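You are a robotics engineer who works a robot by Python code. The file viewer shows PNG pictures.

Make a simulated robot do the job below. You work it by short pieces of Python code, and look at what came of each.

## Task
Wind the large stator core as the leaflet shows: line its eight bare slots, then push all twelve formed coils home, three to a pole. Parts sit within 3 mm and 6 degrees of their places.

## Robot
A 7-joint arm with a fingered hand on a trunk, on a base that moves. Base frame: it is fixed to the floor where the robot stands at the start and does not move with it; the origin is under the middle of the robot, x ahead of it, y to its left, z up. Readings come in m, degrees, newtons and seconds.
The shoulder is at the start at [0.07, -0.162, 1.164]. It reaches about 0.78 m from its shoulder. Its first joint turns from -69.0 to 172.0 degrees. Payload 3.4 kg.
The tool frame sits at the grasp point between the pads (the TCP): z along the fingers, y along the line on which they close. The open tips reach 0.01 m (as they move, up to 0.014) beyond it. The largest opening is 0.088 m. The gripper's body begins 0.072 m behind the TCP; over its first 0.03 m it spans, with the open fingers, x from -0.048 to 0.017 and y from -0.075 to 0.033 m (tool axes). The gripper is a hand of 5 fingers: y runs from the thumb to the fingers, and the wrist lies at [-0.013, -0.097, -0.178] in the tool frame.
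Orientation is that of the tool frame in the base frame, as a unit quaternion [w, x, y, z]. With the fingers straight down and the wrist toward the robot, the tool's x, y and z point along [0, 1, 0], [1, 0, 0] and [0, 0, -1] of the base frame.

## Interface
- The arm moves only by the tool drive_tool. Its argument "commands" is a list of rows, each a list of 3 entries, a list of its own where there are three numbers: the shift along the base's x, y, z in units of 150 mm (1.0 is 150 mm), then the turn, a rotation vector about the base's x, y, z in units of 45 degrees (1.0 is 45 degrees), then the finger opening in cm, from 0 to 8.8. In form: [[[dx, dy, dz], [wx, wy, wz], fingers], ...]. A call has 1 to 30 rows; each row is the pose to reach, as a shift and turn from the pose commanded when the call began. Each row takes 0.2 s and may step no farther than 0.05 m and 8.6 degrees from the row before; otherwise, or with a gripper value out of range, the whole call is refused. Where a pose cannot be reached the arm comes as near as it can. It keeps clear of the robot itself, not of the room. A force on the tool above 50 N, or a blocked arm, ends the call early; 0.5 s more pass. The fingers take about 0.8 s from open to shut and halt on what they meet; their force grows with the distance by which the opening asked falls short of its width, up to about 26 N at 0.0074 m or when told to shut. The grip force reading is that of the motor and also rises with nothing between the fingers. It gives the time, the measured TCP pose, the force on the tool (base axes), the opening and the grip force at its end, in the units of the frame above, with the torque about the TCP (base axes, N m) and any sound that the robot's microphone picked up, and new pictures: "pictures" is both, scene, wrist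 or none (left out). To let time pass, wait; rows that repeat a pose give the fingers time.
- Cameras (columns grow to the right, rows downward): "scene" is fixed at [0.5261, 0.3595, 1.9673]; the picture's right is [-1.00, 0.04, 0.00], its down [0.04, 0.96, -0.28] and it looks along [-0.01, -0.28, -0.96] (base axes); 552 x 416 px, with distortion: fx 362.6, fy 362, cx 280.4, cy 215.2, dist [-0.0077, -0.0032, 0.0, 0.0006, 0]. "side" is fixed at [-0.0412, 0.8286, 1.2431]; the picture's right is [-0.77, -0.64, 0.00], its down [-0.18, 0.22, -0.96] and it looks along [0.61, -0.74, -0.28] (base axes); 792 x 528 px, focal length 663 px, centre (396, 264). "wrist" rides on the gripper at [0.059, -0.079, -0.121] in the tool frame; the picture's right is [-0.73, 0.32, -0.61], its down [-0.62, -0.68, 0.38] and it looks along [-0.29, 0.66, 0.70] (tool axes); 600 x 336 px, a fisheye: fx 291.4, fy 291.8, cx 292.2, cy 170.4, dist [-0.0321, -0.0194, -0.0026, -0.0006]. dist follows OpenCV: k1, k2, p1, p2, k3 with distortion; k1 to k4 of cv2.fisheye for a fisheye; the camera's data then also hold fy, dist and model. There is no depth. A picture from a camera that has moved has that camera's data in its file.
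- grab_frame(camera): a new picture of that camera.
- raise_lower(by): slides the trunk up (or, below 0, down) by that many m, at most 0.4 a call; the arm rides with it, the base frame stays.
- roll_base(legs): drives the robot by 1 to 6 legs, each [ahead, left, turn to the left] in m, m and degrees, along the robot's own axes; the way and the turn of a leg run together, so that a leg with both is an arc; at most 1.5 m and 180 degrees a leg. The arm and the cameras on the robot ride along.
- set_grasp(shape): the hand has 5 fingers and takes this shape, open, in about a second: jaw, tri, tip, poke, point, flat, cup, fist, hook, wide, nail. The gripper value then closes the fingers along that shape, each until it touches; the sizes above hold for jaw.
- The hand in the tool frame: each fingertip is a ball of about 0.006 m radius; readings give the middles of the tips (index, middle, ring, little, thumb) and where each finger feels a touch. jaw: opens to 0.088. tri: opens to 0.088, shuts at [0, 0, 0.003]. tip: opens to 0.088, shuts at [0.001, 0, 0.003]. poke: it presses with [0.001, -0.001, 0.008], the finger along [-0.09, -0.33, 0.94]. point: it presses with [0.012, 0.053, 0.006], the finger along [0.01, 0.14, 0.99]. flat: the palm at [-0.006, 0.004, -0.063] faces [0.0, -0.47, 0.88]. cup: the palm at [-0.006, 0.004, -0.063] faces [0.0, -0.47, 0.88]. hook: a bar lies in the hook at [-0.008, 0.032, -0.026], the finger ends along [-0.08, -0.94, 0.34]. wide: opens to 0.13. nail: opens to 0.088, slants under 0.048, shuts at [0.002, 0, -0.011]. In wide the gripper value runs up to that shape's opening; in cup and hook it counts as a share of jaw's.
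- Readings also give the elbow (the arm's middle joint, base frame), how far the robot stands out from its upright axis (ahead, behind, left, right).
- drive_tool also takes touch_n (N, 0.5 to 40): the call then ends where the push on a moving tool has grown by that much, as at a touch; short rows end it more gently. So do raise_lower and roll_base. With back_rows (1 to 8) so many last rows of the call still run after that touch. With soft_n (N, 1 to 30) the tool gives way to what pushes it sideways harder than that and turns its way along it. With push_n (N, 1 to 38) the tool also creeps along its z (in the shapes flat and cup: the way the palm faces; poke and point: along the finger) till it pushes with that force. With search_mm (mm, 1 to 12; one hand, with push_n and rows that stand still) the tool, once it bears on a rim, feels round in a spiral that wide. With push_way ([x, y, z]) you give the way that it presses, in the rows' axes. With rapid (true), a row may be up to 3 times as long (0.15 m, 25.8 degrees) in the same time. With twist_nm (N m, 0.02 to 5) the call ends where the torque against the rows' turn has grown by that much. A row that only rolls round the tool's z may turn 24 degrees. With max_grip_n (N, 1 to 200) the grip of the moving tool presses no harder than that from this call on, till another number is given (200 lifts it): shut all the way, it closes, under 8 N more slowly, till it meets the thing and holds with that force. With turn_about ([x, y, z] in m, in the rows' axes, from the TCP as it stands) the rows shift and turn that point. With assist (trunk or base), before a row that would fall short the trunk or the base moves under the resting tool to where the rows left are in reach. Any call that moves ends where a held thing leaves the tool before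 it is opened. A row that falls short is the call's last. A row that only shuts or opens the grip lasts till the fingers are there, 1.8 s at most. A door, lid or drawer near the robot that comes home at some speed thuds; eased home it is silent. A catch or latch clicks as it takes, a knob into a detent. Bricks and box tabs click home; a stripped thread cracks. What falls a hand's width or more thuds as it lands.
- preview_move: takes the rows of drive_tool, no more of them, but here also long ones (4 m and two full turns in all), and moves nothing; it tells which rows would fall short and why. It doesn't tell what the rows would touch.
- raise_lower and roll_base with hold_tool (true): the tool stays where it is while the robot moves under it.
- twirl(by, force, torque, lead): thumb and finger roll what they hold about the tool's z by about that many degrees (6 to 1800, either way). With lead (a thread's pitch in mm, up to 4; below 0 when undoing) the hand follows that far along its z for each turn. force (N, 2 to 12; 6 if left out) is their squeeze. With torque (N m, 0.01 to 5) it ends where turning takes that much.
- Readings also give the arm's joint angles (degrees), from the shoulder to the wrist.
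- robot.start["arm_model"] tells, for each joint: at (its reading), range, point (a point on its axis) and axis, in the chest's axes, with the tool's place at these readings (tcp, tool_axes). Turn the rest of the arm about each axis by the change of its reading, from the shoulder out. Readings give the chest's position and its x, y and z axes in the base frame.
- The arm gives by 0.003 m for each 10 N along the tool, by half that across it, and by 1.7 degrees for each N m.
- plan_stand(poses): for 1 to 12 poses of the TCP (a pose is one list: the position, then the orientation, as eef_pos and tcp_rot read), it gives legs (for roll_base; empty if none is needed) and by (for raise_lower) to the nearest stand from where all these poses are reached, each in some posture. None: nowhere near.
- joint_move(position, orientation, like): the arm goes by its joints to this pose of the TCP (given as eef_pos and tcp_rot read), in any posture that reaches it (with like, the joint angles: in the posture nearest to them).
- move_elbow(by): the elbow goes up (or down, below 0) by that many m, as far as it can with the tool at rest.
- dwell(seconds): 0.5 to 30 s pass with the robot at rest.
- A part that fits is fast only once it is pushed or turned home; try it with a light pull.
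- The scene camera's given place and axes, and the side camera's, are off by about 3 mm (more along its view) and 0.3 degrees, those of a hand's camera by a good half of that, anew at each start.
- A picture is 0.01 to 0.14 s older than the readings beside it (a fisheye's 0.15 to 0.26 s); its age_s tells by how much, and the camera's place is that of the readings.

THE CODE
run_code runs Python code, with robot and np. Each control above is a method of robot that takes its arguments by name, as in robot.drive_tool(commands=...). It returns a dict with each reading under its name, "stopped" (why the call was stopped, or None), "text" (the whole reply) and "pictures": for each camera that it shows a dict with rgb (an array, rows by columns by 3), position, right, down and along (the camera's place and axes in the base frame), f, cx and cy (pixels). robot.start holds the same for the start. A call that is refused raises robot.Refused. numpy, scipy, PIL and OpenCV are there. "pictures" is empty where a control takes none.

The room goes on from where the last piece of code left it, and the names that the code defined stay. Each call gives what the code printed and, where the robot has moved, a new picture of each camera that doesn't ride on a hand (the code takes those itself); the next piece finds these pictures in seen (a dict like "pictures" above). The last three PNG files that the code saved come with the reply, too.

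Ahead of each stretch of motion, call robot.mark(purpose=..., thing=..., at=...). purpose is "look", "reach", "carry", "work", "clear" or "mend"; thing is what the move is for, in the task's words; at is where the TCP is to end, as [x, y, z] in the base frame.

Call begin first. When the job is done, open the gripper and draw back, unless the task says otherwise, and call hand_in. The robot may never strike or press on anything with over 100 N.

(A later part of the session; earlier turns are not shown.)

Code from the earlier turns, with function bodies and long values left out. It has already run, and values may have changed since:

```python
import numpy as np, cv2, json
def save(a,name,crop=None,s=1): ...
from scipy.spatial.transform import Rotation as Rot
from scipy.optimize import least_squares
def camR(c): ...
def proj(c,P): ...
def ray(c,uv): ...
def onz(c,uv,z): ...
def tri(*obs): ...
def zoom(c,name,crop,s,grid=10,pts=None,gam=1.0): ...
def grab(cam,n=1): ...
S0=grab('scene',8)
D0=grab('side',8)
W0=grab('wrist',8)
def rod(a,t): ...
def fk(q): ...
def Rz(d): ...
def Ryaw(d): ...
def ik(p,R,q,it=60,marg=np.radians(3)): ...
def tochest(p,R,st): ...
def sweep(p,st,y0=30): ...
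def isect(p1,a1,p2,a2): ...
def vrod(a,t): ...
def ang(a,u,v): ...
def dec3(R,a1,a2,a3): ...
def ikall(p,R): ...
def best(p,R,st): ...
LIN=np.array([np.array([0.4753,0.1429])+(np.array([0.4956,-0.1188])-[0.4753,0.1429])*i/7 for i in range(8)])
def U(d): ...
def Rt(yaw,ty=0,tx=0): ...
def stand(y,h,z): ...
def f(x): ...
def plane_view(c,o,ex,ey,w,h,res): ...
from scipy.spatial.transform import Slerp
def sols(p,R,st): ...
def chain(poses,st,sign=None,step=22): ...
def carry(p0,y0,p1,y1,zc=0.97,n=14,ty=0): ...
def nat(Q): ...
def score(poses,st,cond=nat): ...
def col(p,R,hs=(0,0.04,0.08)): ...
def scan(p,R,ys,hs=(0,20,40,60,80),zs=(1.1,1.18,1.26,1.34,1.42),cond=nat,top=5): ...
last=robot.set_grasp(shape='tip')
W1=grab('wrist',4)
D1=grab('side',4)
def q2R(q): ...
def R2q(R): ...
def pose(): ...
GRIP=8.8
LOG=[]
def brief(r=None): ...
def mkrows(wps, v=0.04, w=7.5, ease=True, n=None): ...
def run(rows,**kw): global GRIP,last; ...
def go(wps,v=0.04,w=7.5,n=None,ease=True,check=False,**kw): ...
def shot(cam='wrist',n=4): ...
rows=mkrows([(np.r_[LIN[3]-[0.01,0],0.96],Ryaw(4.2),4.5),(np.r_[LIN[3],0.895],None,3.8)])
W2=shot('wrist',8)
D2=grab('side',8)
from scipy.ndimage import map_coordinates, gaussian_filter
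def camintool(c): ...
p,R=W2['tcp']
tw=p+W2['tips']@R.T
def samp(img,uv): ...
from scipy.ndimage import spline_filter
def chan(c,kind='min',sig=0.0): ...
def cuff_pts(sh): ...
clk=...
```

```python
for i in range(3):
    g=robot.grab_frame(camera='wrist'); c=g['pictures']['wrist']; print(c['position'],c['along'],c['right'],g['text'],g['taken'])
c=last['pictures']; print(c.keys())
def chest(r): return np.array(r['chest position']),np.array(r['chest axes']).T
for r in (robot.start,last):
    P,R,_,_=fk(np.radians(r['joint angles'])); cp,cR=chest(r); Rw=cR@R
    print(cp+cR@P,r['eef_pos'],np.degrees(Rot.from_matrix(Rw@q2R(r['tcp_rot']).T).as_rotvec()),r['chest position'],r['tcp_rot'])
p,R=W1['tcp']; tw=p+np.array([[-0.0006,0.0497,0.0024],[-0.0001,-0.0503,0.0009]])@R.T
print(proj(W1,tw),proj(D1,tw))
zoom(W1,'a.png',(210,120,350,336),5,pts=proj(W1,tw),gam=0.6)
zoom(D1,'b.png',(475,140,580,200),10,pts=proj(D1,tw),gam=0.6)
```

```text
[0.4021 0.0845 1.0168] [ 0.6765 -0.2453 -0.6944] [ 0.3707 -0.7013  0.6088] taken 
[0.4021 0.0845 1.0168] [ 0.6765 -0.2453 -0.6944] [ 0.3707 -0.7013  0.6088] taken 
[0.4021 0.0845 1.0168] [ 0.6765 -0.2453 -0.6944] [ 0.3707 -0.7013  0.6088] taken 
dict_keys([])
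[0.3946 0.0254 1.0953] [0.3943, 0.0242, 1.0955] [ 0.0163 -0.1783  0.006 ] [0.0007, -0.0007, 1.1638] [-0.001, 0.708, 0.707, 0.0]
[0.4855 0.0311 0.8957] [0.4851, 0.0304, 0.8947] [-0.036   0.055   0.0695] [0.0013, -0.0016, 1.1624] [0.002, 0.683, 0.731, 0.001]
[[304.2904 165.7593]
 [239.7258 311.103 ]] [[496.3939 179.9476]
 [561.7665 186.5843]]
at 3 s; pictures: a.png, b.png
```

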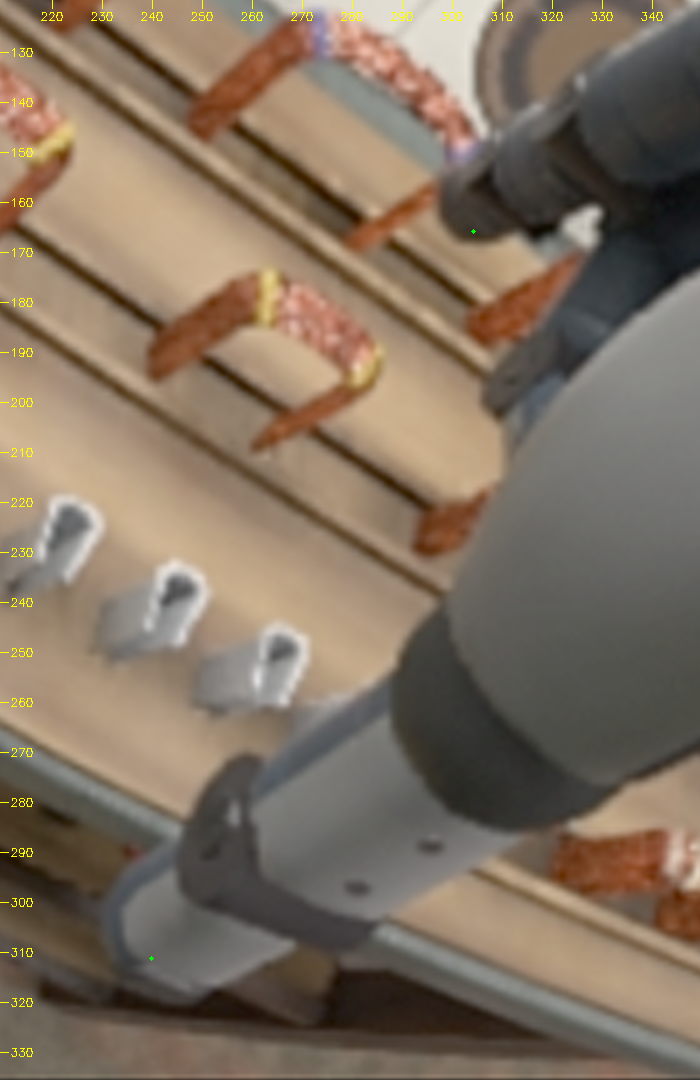

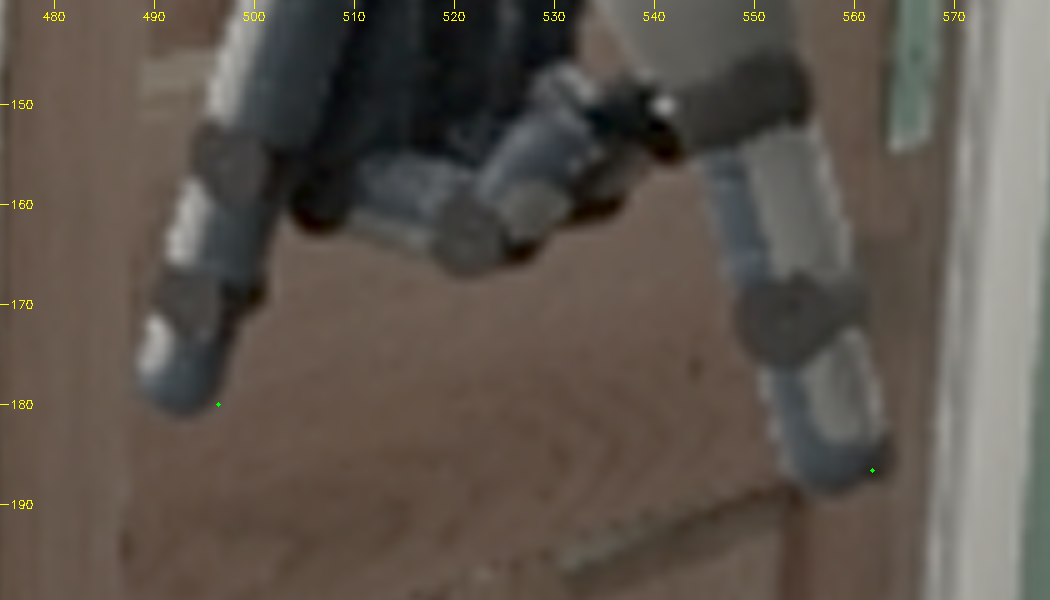

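```python
def RV(v): return Rot.from_rotvec(v).as_matrix()
def withpose(c,p,Rc):
    d=dict(c); d['position']=p; d['right'],d['down'],d['along']=Rc; return d
def orth(M):
    u,_,v=np.linalg.svd(M); return u@v
def poly_samples(V,step=0.0015,trim=0.0008):
    S=[];N=[];I=[]
    for i in range(len(V)-1):
        a,b=V[i],V[i+1]; L=np.linalg.norm(b-a); t=(b-a)/L; n=max(1,int((L-2*trim)/step)+1)
        for s in (np.linspace(trim,L-trim,n) if n>1 else [L/2]): S.append(a+s*t); N.append(t); I.append((i,s/L))
    return np.array(S),np.array(N),I
def ridge(c,P,T,rng=3.0,kind='blue',thr=150,con=25):
    uv=proj(c,P); t=proj(c,P+T*1e-4)-uv; t/=np.linalg.norm(t,axis=1)[:,None]; n=np.c_[-t[:,1],t[:,0]]
    s=np.arange(-rng,rng+.01,0.1); g=samp(chan(c,kind,0.5),uv[:,None]+s[None,:,None]*n[:,None])
    i=g.argmax(1); pk=g.max(1); ok=(i>2)&(i<len(s)-3)&(pk>thr)&(pk-np.maximum(g[:,0],g[:,-1])>con)
    return uv+s[i][:,None]*n,n,ok
SHAPE=np.array([0.0047,0.0071,0.0031,0.0045,0.0216])
def cuff3(sh): return np.c_[cuff_pts(sh),np.zeros(6)]
def interpV(V,I): return np.array([V[i]*(1-s)+V[i+1]*s for i,s in I])
def fit_cuff(c,x0,z,sh=None,its=(4,3,2.5)):
    sh=SHAPE if sh is None else sh
    S,T,I=poly_samples(cuff3(sh)); x=np.array(x0,float)
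    for rg in its:
        uv,n,ok=ridge(c,S@Rz(x[2]).T+[x[0],x[1],z],T@Rz(x[2]).T,rg)
        f=lambda x:((proj(c,S[ok]@Rz(x[2]).T+[x[0],x[1],z])-uv[ok])*n[ok]).sum(1)
        r=least_squares(f,x,loss='soft_l1',f_scale=0.3,x_scale=[1e-3,1e-3,5]); x=r.x
    return x,(uv[ok],n[ok],[I[j] for j in np.where(ok)[0]]),np.sqrt(np.mean(r.fun**2))
OB={}
for nm,c,gs in (('W2',W2,{0:(109,134),1:(151,172),2:(198,209),3:(245,243)}),('W1',W1,{0:(132.5,166),1:(154.5,182),2:(177.5,197.5),3:(199.5,211.5),4:(222,226),5:(244,238.5),6:(264.5,251)})):
    for k,uv in gs.items():
        p=onz(c,uv,0.856)[0]; x,ob,e=fit_cuff(c,[p[0],p[1],4],0.856,its=(4,3,2.5) if nm=='W2' else (2.5,2,2)); OB[nm,k]=ob; print(nm,k,x,len(ob[0]),round(e,2))
def blob(c,uv,r,fn):
    uv=np.array(uv,float)
    for _ in range(4):
        x0,y0=np.round(uv).astype(int); R=int(r+1); Y,X=np.mgrid[max(y0-R,0):y0+R+1,x0-R:x0+R+1]; w=fn(c['f32'][Y,X])*(np.hypot(X-uv[0],Y-uv[1])<=r)
        uv=np.array([(w*X).sum(),(w*Y).sum()])/w.sum()
    return uv
def satw(f): 
    s=f.max(-1)-f.min(-1); return np.clip((s-25)/(0.6*s.max()-25),0,1)
TERM=onz(S0,[(246,353),(261,351.3),(275.7,349.3),(244,328.7),(258.5,327),(273.2,325.2),(242.5,311),(257,309.2),(271.2,307.3),(255.2,290)],0.895)
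TO={}
for nm,c,off,r in (('S',S0,(0,0),5),('D',D0,(-3,0),10),('W1',W1,(0,0),7)):
    for k,P in enumerate(TERM):
        uv=proj(c,P)[0]+off
        if nm=='W1' and k in (0,): continue
        try: TO[nm,k]=blob(c,uv,r,satw)
        except Exception as e: print(nm,k,e)
zoom(D0,'a.png',(140,320,320,410),6,pts=[v for k,v in TO.items() if k[0]=='D'])
zoom(W1,'b.png',(30,0,180,90),7,pts=[v for k,v in TO.items() if k[0]=='W1'])
zoom(W2,'c.png',(80,105,280,275),6,pts=np.vstack([v[0] for k,v in OB.items() if k[0]=='W2']))
```

```text
W2 0 [0.4745 0.1415 4.9421] 33 0.09
W2 1 [0.4776 0.1044 4.7163] 33 0.1
W2 2 [0.4806 0.0672 5.2309] 33 0.11
W2 3 [0.4835 0.0299 4.7202] 33 0.22
W1 0 [0.4762 0.1399 5.0539] 31 0.09
W1 1 [0.4793 0.1025 4.9352] 33 0.11
W1 2 [0.4824 0.0651 4.6762] 27 0.18
W1 3 [0.4854 0.0275 4.0856] 31 0.15
W1 4 [ 0.4886 -0.01    5.1605] 23 0.15
W1 5 [ 0.4917 -0.0475  3.617 ] 25 0.21
W1 6 [ 0.4947 -0.0851  4.9231] 26 0.18
at 3 s; pictures: a.png, b.png, c.png
```

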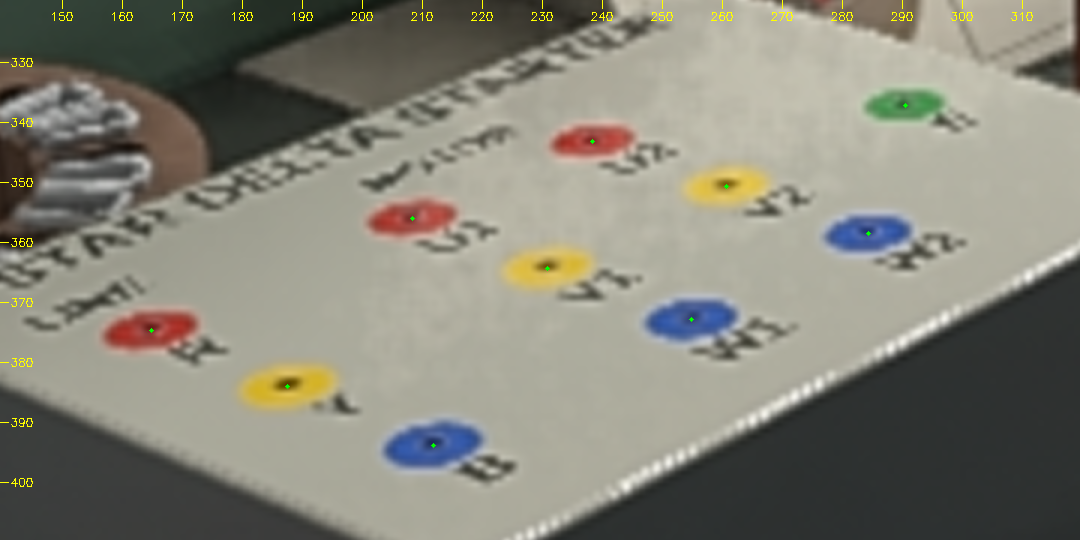

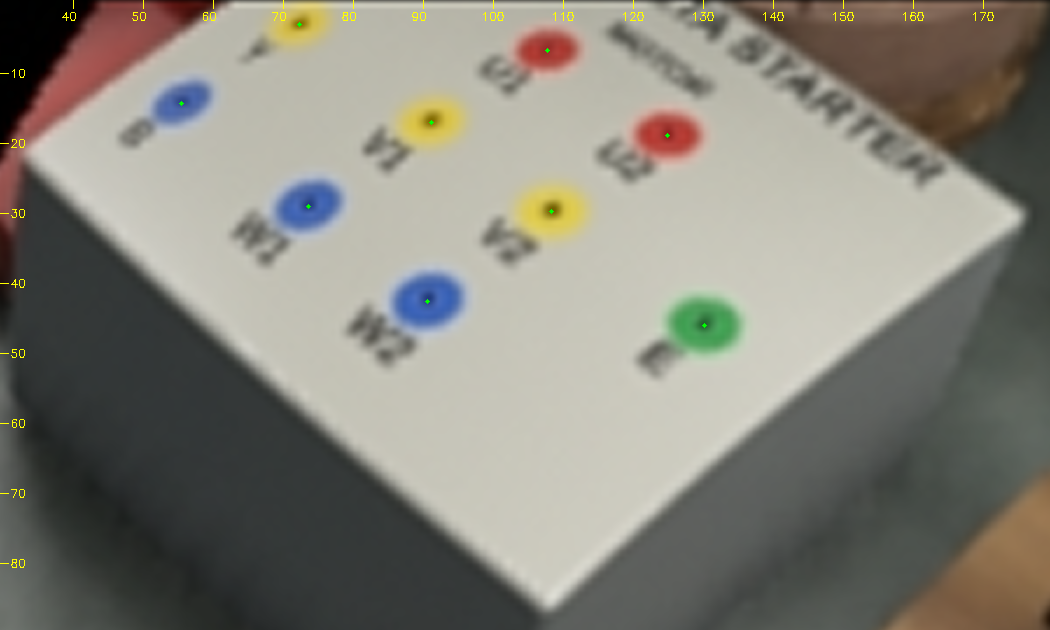

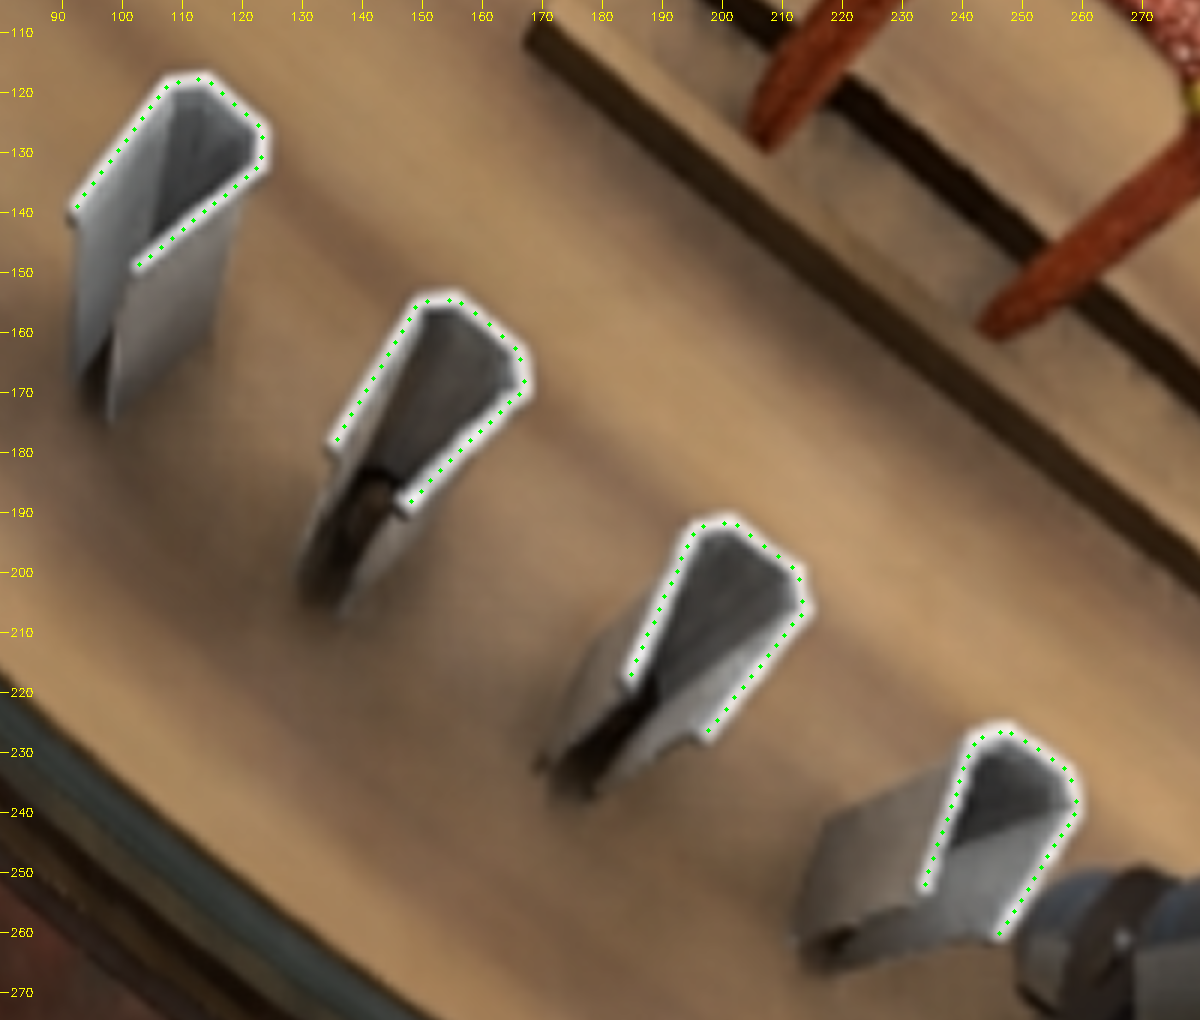

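```python
MP=np.array([0.0585,-0.0785,-0.1215]); MR=orth((camintool(W1)[1]+camintool(W2)[1])/2)
def whitew(f):
    g=f.min(-1); return np.clip((g-165)/30,0,1)
CD={};CS={}
for k,uv in enumerate([(423.5,355.3),(437.5,346.7),(450.7,337.7),(463.5,329.7),(475.5,322),(486.5,315.2),(496.5,308.7),(507,302.8)]):
    CD[k]=np.array(uv)
def avg_tcp(c):
    p,R=c['tcp']; R2=orth(camR(c)).T@MR; p2=c['position']-R2@MP
    return (p+p2)/2, orth(R+R2)
def corr(c,v): return withpose(c,c['position']+v[:3],orth(camR(c))@RV(v[3:]).T)
def wcam(c,tcp,m): 
    p,R=tcp; return withpose(c,p+R@(MP+m[:3]),MR@RV(m[3:]).T@R.T)
TIPS={'W1':np.array([[-0.0006,0.0497,0.0024],[-0.0001,-0.0503,0.0009]]),'W2':np.array([[-0.0003,0.0252,0.0026],[0.0001,-0.0258,0.003]])}
TD={'W1':[(492.9,177),(557.6,183.8)],'W2':[(446.7,302.5),(476.5,308.8)]}
TW={'W1':(306,159.3),'W2':(294.8,187.6)}
WS={'W1':W1,'W2':W2}
def unpack(x):
    return dict(d=x[0:6],s=x[6:12],m=x[12:18],W1=x[18:24],W2=x[24:30],row=x[30:35],sh=x[35:40],tz=x[40],T=x[41:].reshape(-1,2))
def res(x):
    u=unpack(x); r=[]; D=corr(D0,u['d']); S=corr(S0,u['s'])
    r+=[u['d'][:3]/0.003,u['d'][3:]/0.005,u['s'][:3]/0.003,u['s'][3:]/0.005,u['m'][:3]/0.0018,u['m'][3:]/0.003]
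    x0,y0,z,yaw,pt=u['row']; Lp=[np.r_[np.array([x0,y0])+k*pt*U(yaw-90),z] for k in range(8)]; V=cuff3(u['sh'])@Rz(yaw).T
    r.append([(u['sh'][4]-0.0216)/1e-4])
    for nm,c in WS.items():
        p,R=avg_tcp(c); v=u[nm]; r+=[v[:3]/0.0005,v[3:]/0.002]; tcp=(p+v[:3],RV(v[3:])@R); w=wcam(c,tcp,u['m'])
        tw=tcp[0]+TIPS[nm]@tcp[1].T
        r+=[((proj(D,tw)-TD[nm])/0.6).ravel(),(proj(w,tw[0])[0]-TW[nm])/1.2]
        for k in range(8):
            if (nm,k) in OB:
                uv,n,I=OB[nm,k]; r.append(((proj(w,interpV(V,I)+Lp[k])-uv)*n).sum(1)/0.4)
        if nm=='W1':
            for k in range(2,10): r.append((proj(w,np.r_[u['T'][k],u['tz']])[0]-TO['W1',k])/0.25)
    for k in range(8): r.append((proj(D,Lp[k])[0]-CD[k])/0.6)
    r.append((proj(S,[Lp[0],Lp[7]])-[(294.5,246),(284.5,168.5)]).ravel()/0.6)
    for k in range(10):
        P=np.r_[u['T'][k],u['tz']]; r+=[(proj(D,P)[0]-TO['D',k])/0.2,(proj(S,P)[0]-TO['S',k])/0.2]
    return np.concatenate(r)
x0=np.r_[np.zeros(30),0.475,0.141,0.856,4.7,0.0375,SHAPE,0.895,TERM[:,:2].ravel()]
r=least_squares(res,x0,x_scale='jac'); u=unpack(r.x); sd=unpack(np.sqrt(np.diag(np.linalg.inv(r.jac.T@r.jac))))
for k in u:
    if k!='T': print(k,u[k],'+-',sd[k])
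print(r.cost*2,len(r.fun)); BA0=u
print(avg_tcp(W2)[0]+u['W2'][:3], W2['tcp'][0])
```

```text
d [-0.0011 -0.003  -0.0012  0.002   0.003  -0.0027] +- [0.002  0.0021 0.0017 0.0016 0.002  0.0022]
s [ 0.0002  0.0011  0.003   0.0003 -0.0004 -0.0001] +- [0.0026 0.0026 0.0023 0.0024 0.0026 0.0028]
m [-0.0022 -0.0023  0.001   0.0019  0.0029  0.0021] +- [0.0007 0.0008 0.0007 0.0021 0.0017 0.0022]
W1 [-0.      0.0002 -0.0002  0.001   0.0002 -0.0006] +- [0.0004 0.0004 0.0004 0.0016 0.0017 0.0015]
W2 [ 0.     -0.0002  0.0001  0.0005  0.0004  0.0003] +- [0.0004 0.0004 0.0004 0.0017 0.002  0.0016]
row [0.4736 0.1398 0.8525 4.4377 0.0378] +- [0.0009 0.0007 0.0008 0.1396 0.0001]
sh [0.0048 0.0072 0.0033 0.0043 0.0216] +- [0.0001 0.     0.0002 0.0002 0.0001]
tz 0.8903641196029888 +- 0.0009667431495193033
68.27209062639416 447
[0.4849 0.0306 0.8953] [0.4851 0.0304 0.8947]
at 3 s; pictures: none, as the robot has not moved
```

```python
MOUNT=BA0['m'].copy(); DCOR=BA0['d'].copy(); SCOR=BA0['s'].copy(); SHAPE=BA0['sh'].copy()
x0,y0,ZL,YB,pt=BA0['row']; LIN=np.array([np.array([x0,y0])+k*pt*U(YB-90) for k in range(8)])
def wshot(n=4):
    c=shot('wrist',n); c['raw']=(c['position'].copy(),camR(c)); c['tcp0']=c['tcp']; t=avg_tcp(c); c=wcam(c,t,MOUNT); c['tcp']=t; return c
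def dshot(n=4): return corr(grab('side',n),DCOR)
def sshot(n=4): return corr(grab('scene',n),SCOR)
robot.mark(purpose='reach',thing='slot liner',at=[*map(float,LIN[3]),0.8485])
go([(np.r_[LIN[3],0.868],Ryaw(YB),None),(np.r_[LIN[3],0.8485],None,None)],v=0.018)
W3=wshot(8); D3=dshot(8)
def cuffw(p,yaw): return poly_samples(cuff3(SHAPE))[0]@Rz(yaw).T+p
def tipsw(c): p,R=c['tcp']; return p+c['tips'][[0,4]]@R.T
P=np.vstack([cuffw(np.r_[LIN[k],ZL],YB) for k in (1,2,3)]+[tipsw(W3)])
zoom(W3,'a.png',(130,110,330,300),6,pts=proj(W3,P),gam=0.8)
zoom(D3,'b.png',(425,290,505,370),12,pts=proj(D3,tipsw(W3)),gam=0.7)
for k in (0,1,2): print(k,fit_cuff(W3,[*LIN[k],YB],ZL)[0],LIN[k])
print(W3['tcp'][0])
```

```text
t 4.7 pos [0.4818 0.0285 0.8494] yaw 4.6 F [0.6, 0.7, 0.3] T [0.02, -0.02, -0.03] w 0.0383 ff 0.0 stop None
    joints allow a turn about the tool's z of: [100.0, -60.0]
0 [0.4722 0.1389 5.0871] [0.4736 0.1398]
1 [0.4753 0.1018 4.8541] [0.4765 0.1021]
2 [0.4783 0.0647 5.3451] [0.4794 0.0645]
[0.4813 0.0284 0.8486]
at 5 s; pictures: scene, side, a.png, b.png
```

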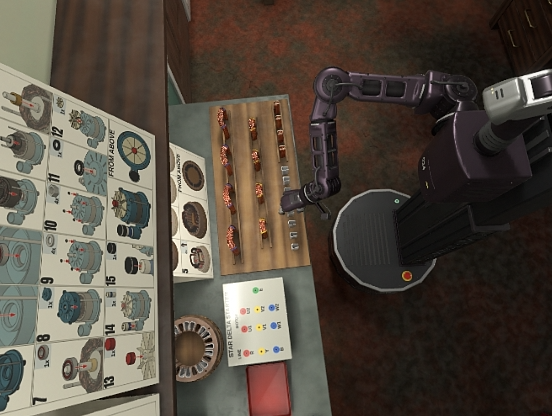

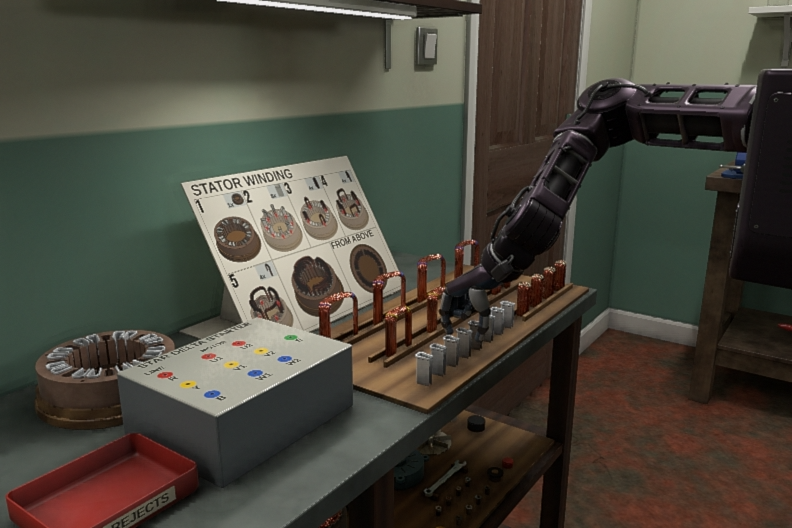

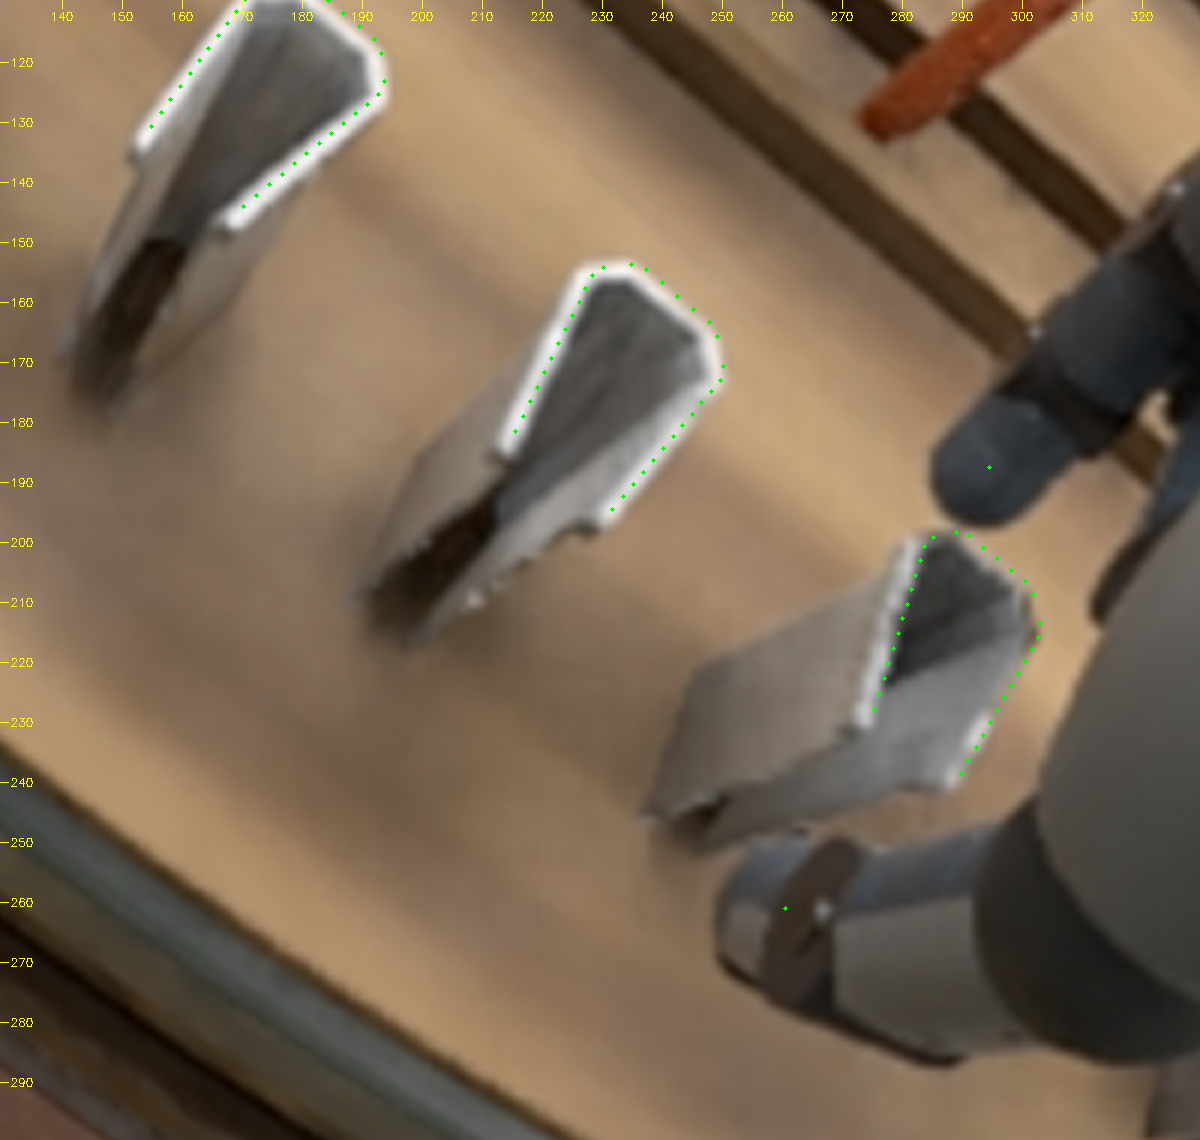

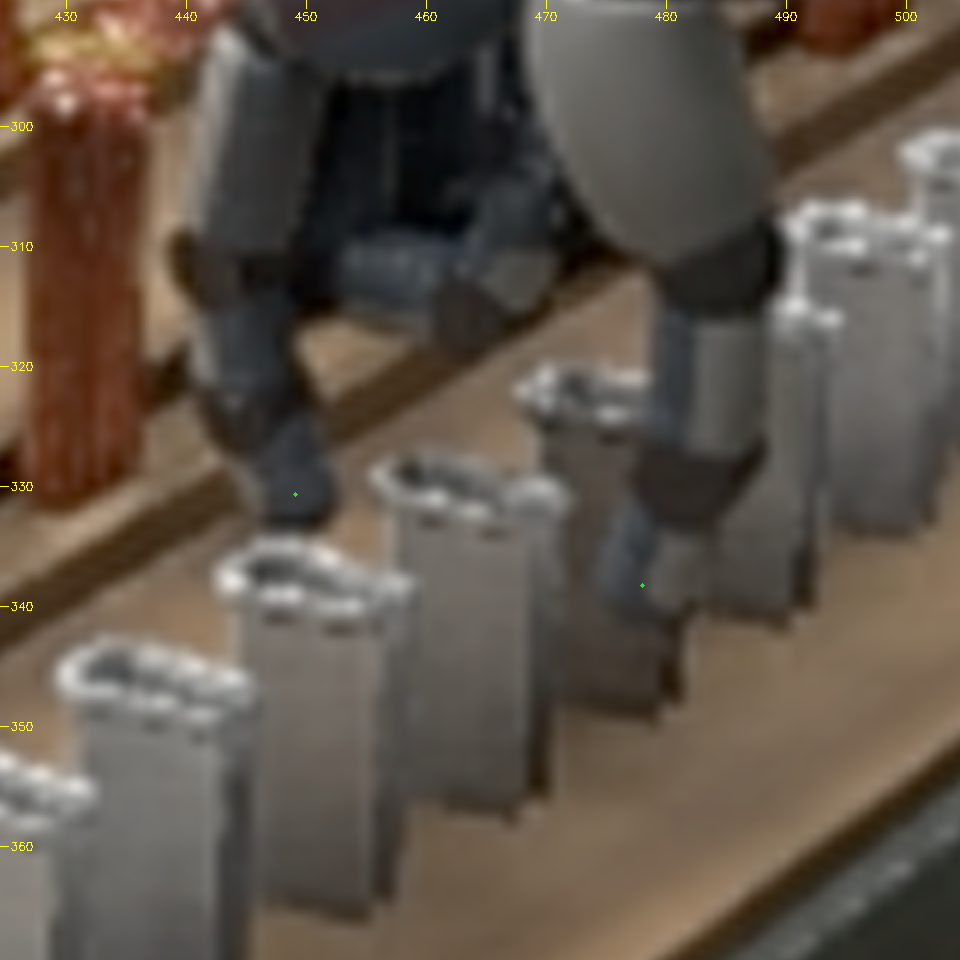

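```python
def rawshot(c):
    d=withpose(c,*c['raw']); d['tcp']=c['tcp0']; return d
WS['W3']=rawshot(W3); TIPS['W3']=W3['tips'][[0,4]]; TD['W3']=[(448.8,330.5),(478,337.3)]; TW['W3']=(294.8,187.6)
for k in (0,1,2,3):
    x,ob,e=fit_cuff(W3,[LIN[k][0]-0.001,LIN[k][1]+0.0003*k-0.0005,YB],ZL); OB['W3',k]=ob; print(k,x,len(ob[0]),e)
def unpack(x):
    return dict(d=x[0:6],s=x[6:12],m=x[12:18],W1=x[18:24],W2=x[24:30],row=x[30:35],sh=x[35:40],tz=x[40],T=x[41:61].reshape(-1,2),W3=x[61:67])
x0=np.r_[r.x,np.zeros(6)]
r=least_squares(res,x0,x_scale='jac',loss='soft_l1'); u=unpack(r.x); sd=unpack(np.sqrt(np.diag(np.linalg.inv(r.jac.T@r.jac))))
for k in u:
    if k!='T': print(k,u[k],'+-',sd[k])
print(r.cost*2,len(r.fun)); BA0=u
MOUNT=BA0['m'].copy(); DCOR=BA0['d'].copy(); SCOR=BA0['s'].copy(); SHAPE=BA0['sh'].copy()
x0,y0,ZL,YB,pt=BA0['row']; LIN=np.array([np.array([x0,y0])+k*pt*U(YB-90) for k in range(8)])
def adj(nm):
    c=WS[nm]; p,R=avg_tcp(c); v=BA0[nm]; t=(p+v[:3],RV(v[3:])@R); w=wcam(c,t,MOUNT); w['tcp']=t; return w
w3=adj('W3'); p,R=w3['tcp']; print('liner in tool',R.T@(np.r_[LIN[3],ZL]-p),p,LIN[3],ZL)
w2=adj('W2')
zoom(w3,'a.png',(225,190,315,265),14,grid=5,gam=0.7)
zoom(w2,'b.png',(80,110,180,215),11,grid=5,gam=0.7)
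```

```text
0 [0.4722 0.1389 5.0579] 33 0.13122533275043005
1 [0.4753 0.1018 4.8484] 33 0.13361060601651834
2 [0.4784 0.0647 5.3362] 33 0.16002462152408417
3 [0.4809 0.0275 5.5527] 10 0.18557028891767643
d [-0.0018 -0.0021 -0.0011  0.0019  0.003  -0.0026] +- [0.0024 0.0027 0.0018 0.0017 0.0021 0.0026]
s [ 0.      0.0013  0.0039  0.0009 -0.      0.0004] +- [0.0026 0.0029 0.0035 0.0027 0.0026 0.0031]
m [-0.0019 -0.003   0.0004  0.0017  0.0034  0.0023] +- [0.0008 0.0008 0.0008 0.0023 0.0017 0.0027]
W1 [-0.      0.0002 -0.0002  0.0003  0.0003  0.0002] +- [0.0004 0.0004 0.0005 0.0016 0.0018 0.0016]
W2 [ 0.0002 -0.0001 -0.0004 -0.0001 -0.      0.001 ] +- [0.0004 0.0003 0.0005 0.0017 0.002  0.0017]
row [0.4732 0.1402 0.8523 4.501  0.0378] +- [0.0009 0.0007 0.0009 0.1633 0.0001]
sh [0.0049 0.0072 0.0033 0.0043 0.0216] +- [0.     0.     0.0001 0.0001 0.0001]
tz 0.8904143091287958 +- 0.001060994263202482
W3 [-0.0001 -0.      0.001   0.0011  0.0003 -0.0021] +- [0.0004 0.0003 0.0006 0.0019 0.002  0.0021]
86.08680855550213 568
liner in tool [-0.0015  0.0008 -0.0027] [0.4812 0.0284 0.8496] [0.4821 0.027 ] 0.8522917305329479
at 5 s; pictures: a.png, b.png
```

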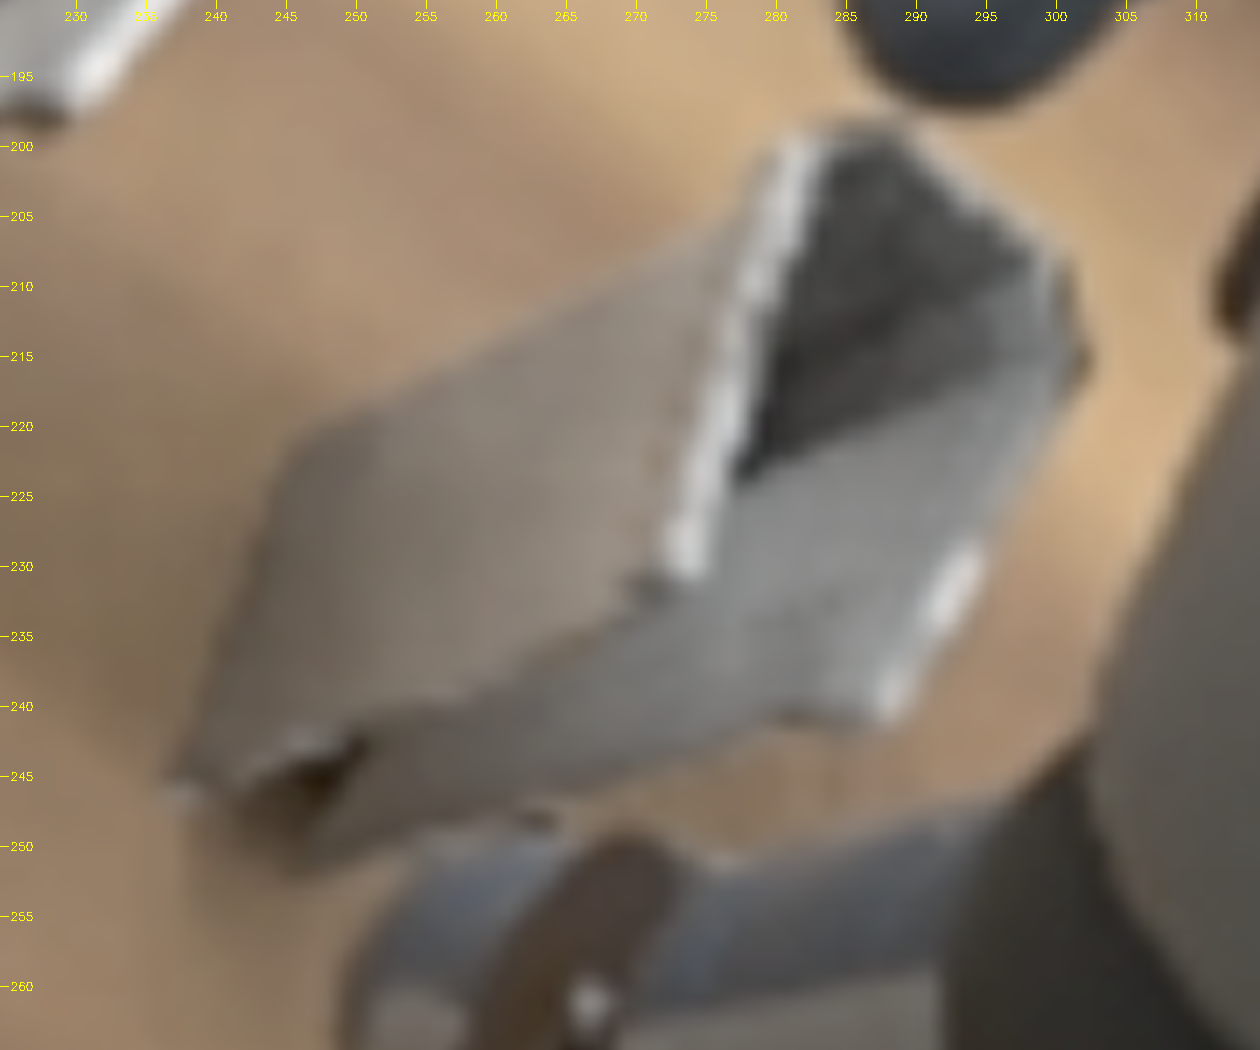

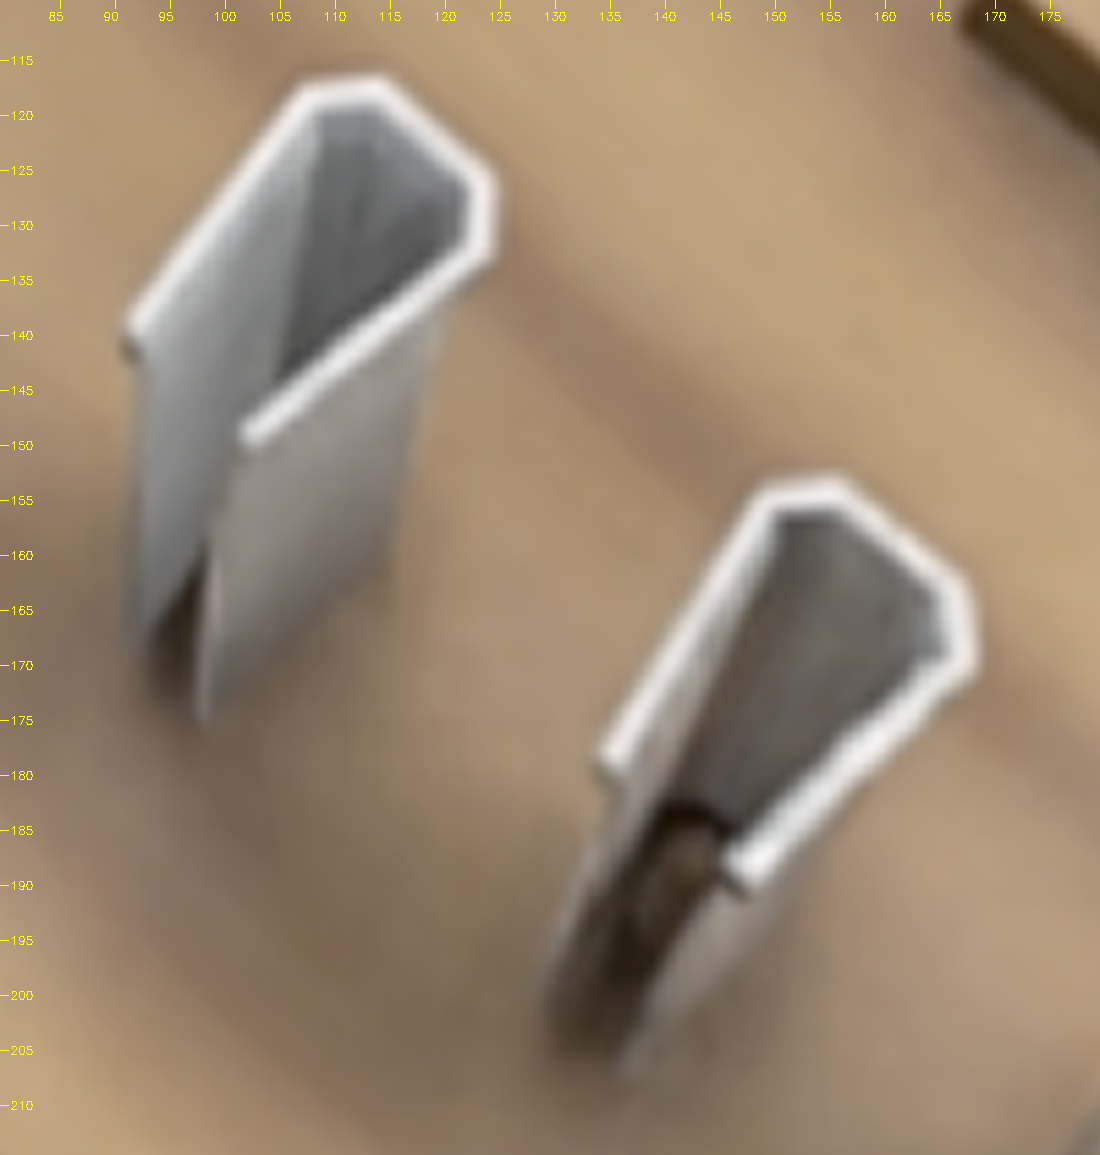

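```python
obs=[(w3,3,0,1,(236.8,246)),(w3,3,0,-1,(246.5,252)),(w3,3,1,1,(245.5,221.5)),(w2,0,0,1,(92.5,169.5)),(w2,0,0,-1,(98,175)),(w2,0,1,-1,(114.5,162)),(w2,1,0,-1,(136.5,207.5)),(w3,2,0,-1,(198.5,217)),(w3,1,0,-1,(148,178.5)),
     (corr(D0,DCOR),0,0,1,(428,385)),(corr(D0,DCOR),0,1,1,(416.5,382.7))]
def f(x): return np.concatenate([proj(c,np.r_[LIN[k],ZL]+Rz(YB)@[x[2*j],s*x[2*j+1],-x[4]])[0]-uv for c,k,j,s,uv in obs])
rr=least_squares(f,[-0.0108,0.0035,0.007,0.006,0.042],x_scale=1e-3); print(rr.x*1000,rr.fun.round(1))
def rel(d,grip=None,R=None,**kw):
    p,R0=pose(); return go([(p+np.array(d),R,grip)],**kw)
p,R=pose(); d=R@np.array([-0.0014,0.0011,0.0018])
run([[(d/0.15).tolist(),[0,0,0],3.2],[(d/0.15).tolist(),[0,0,0],3.2],[(d/0.15).tolist(),[0,0,0],0.0],[(d/0.15).tolist(),[0,0,0],0.0]],max_grip_n=6)
print(last['fingertips'])
W4=wshot(8); D4=dshot(8)
P=np.vstack([cuffw(np.r_[LIN[k],ZL],YB) for k in (2,3)]+[tipsw(W4)])
zoom(W4,'a.png',(190,150,330,290),8,pts=proj(W4,P),gam=0.7)
zoom(D4,'b.png',(425,290,505,370),12,pts=proj(D4,tipsw(W4)),gam=0.7)
```

```text
[-11.1072   3.6401   6.2288   6.6098  42.4205] [ 0.4 -0.2 -0.2  0.1 -0.8  0.2 -1.  -0.9  0.1 -0.2  0.1 -1.  -0.6 -0.  -0.8  0.2  0.6 -0.4  0.3  0.4  0.4  0.3]
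t 6.5 pos [0.483  0.0269 0.8473] yaw 4.6 F [0.5, -0.1, -0.3] T [0.01, 0.0, 0.0] w 0.0137 ff 5.7 stop None
    mean force: [-0.09, 0.2, -0.12] | touch: [[0.0008, 0.0058, 0.0035], -, -, -, [-0.004, -0.0152, 0.0059]] | joints allow a turn about the tool's z of: [100.0, -60.0]
[[0.0008, 0.0095, 0.0033], [-0.0067, -0.0026, -0.0425], [-0.0216, -0.0059, -0.0502], [-0.0296, -0.0062, -0.0551], [0.0003, -0.0132, 0.0015]]
at 6 s; pictures: scene, side, a.png, b.png
```

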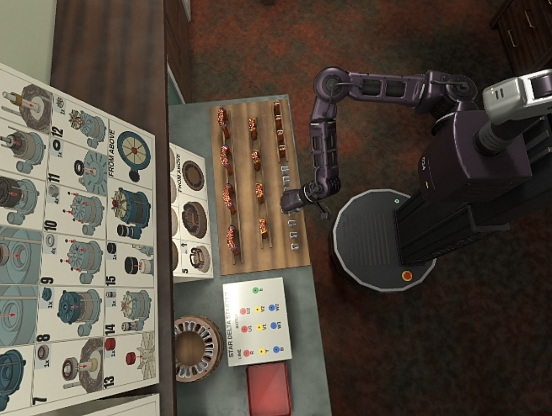

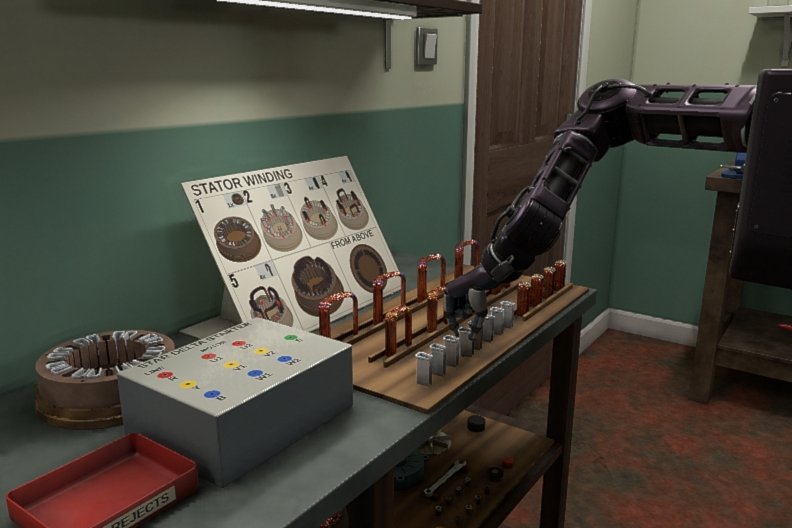

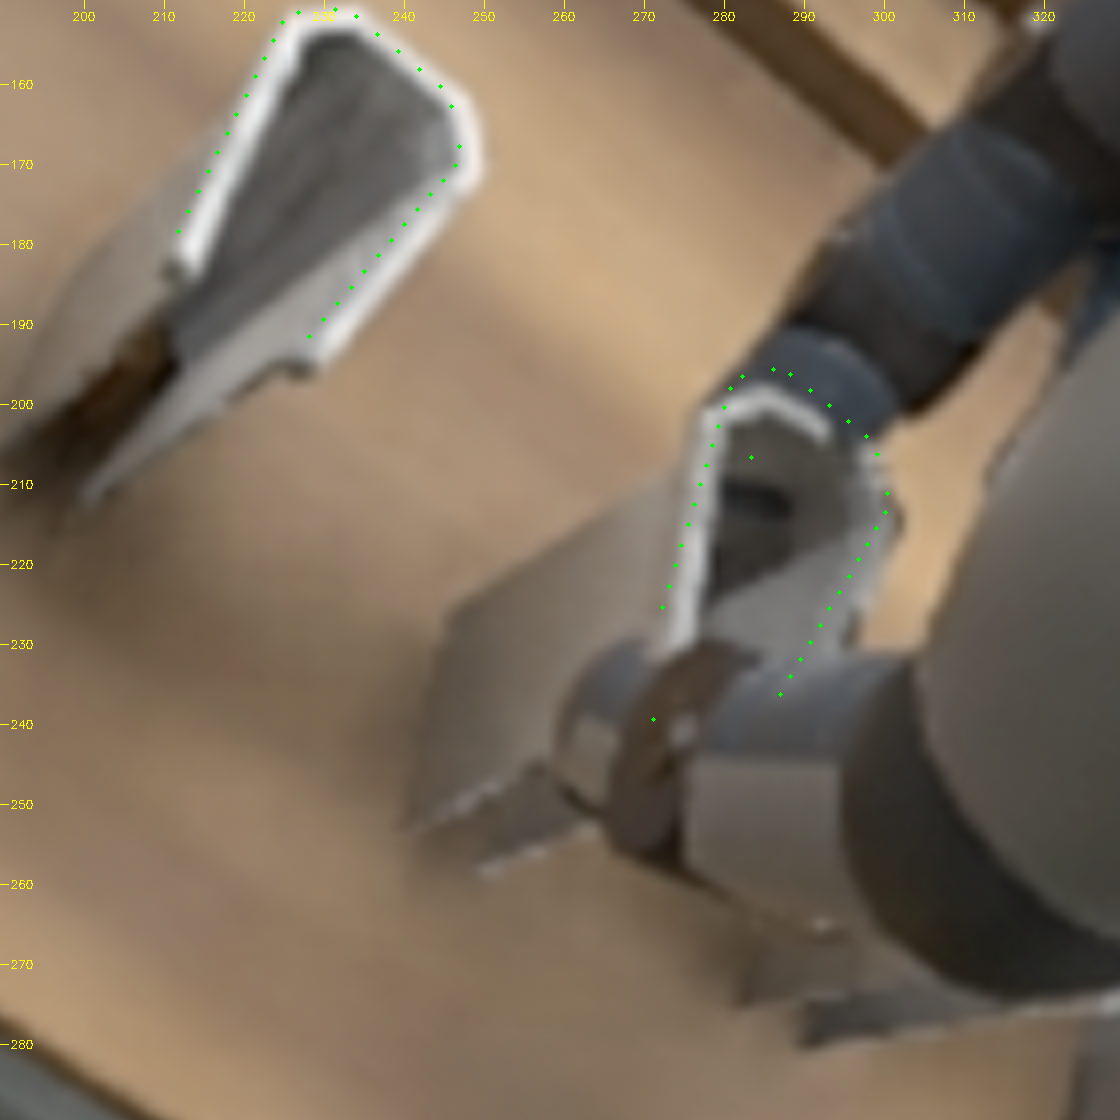

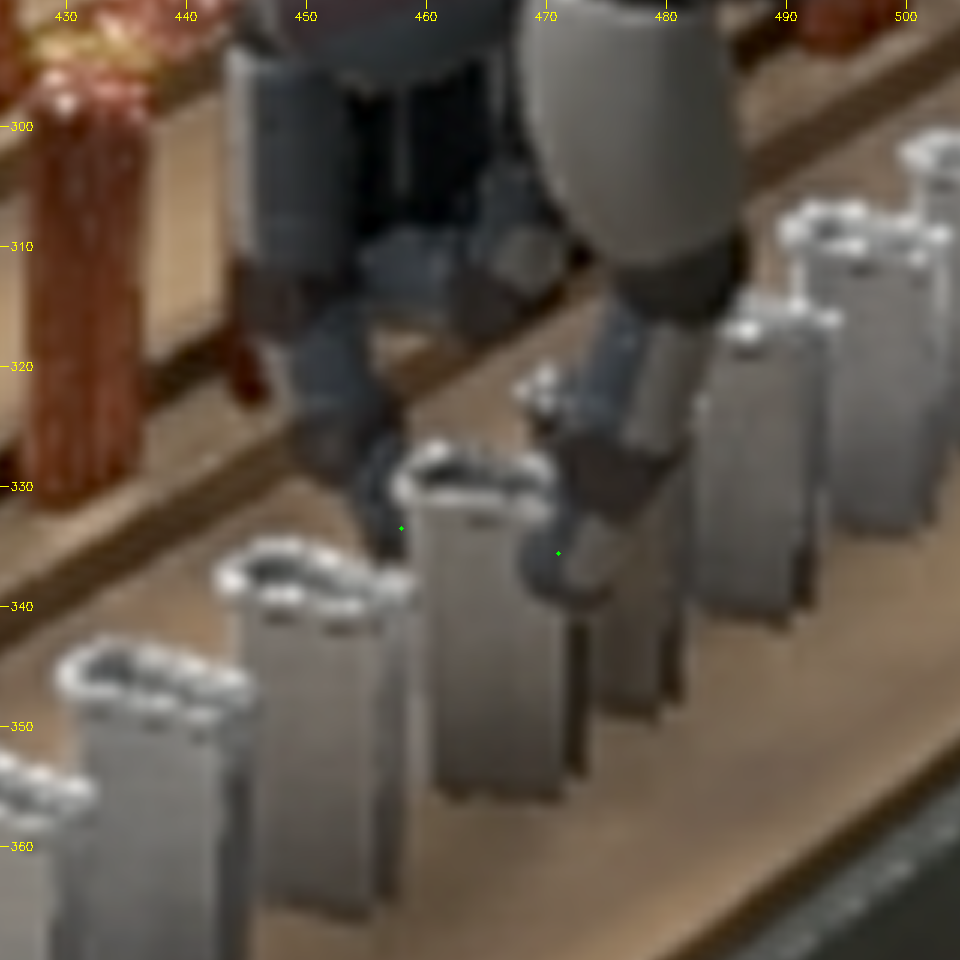

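```python
robot.mark(purpose='carry',thing='slot liner',at=[0.856,0.450,0.875])
rel([0,0,0.065],v=0.02)
print(last['fingertips'])
W5=wshot(8); D5=dshot(8)
zoom(W5,'a.png',(220,180,320,280),11,gam=0.7,grid=5)
zoom(D5,'b.png',(435,260,495,330),14,pts=proj(D5,tipsw(W5)),gam=0.7,grid=5)
```

```text
t 8.0 pos [0.4831 0.0272 0.9117] yaw 4.6 F [0.0, 0.3, -0.8] T [0.03, 0.01, 0.01] w 0.0132 ff 6.1 stop None
    touch: [[0.0013, 0.0056, 0.0027], -, -, -, [-0.0032, -0.0134, 0.0069]] | joints allow a turn about the tool's z of: [90.0, -50.0]
[[0.001, 0.0096, 0.0014], [-0.0075, -0.0013, -0.0497], [-0.0216, -0.0051, -0.0542], [-0.0308, -0.0052, -0.0594], [0.0003, -0.0132, 0.0015]]
at 8 s; pictures: scene, side, a.png, b.png
```

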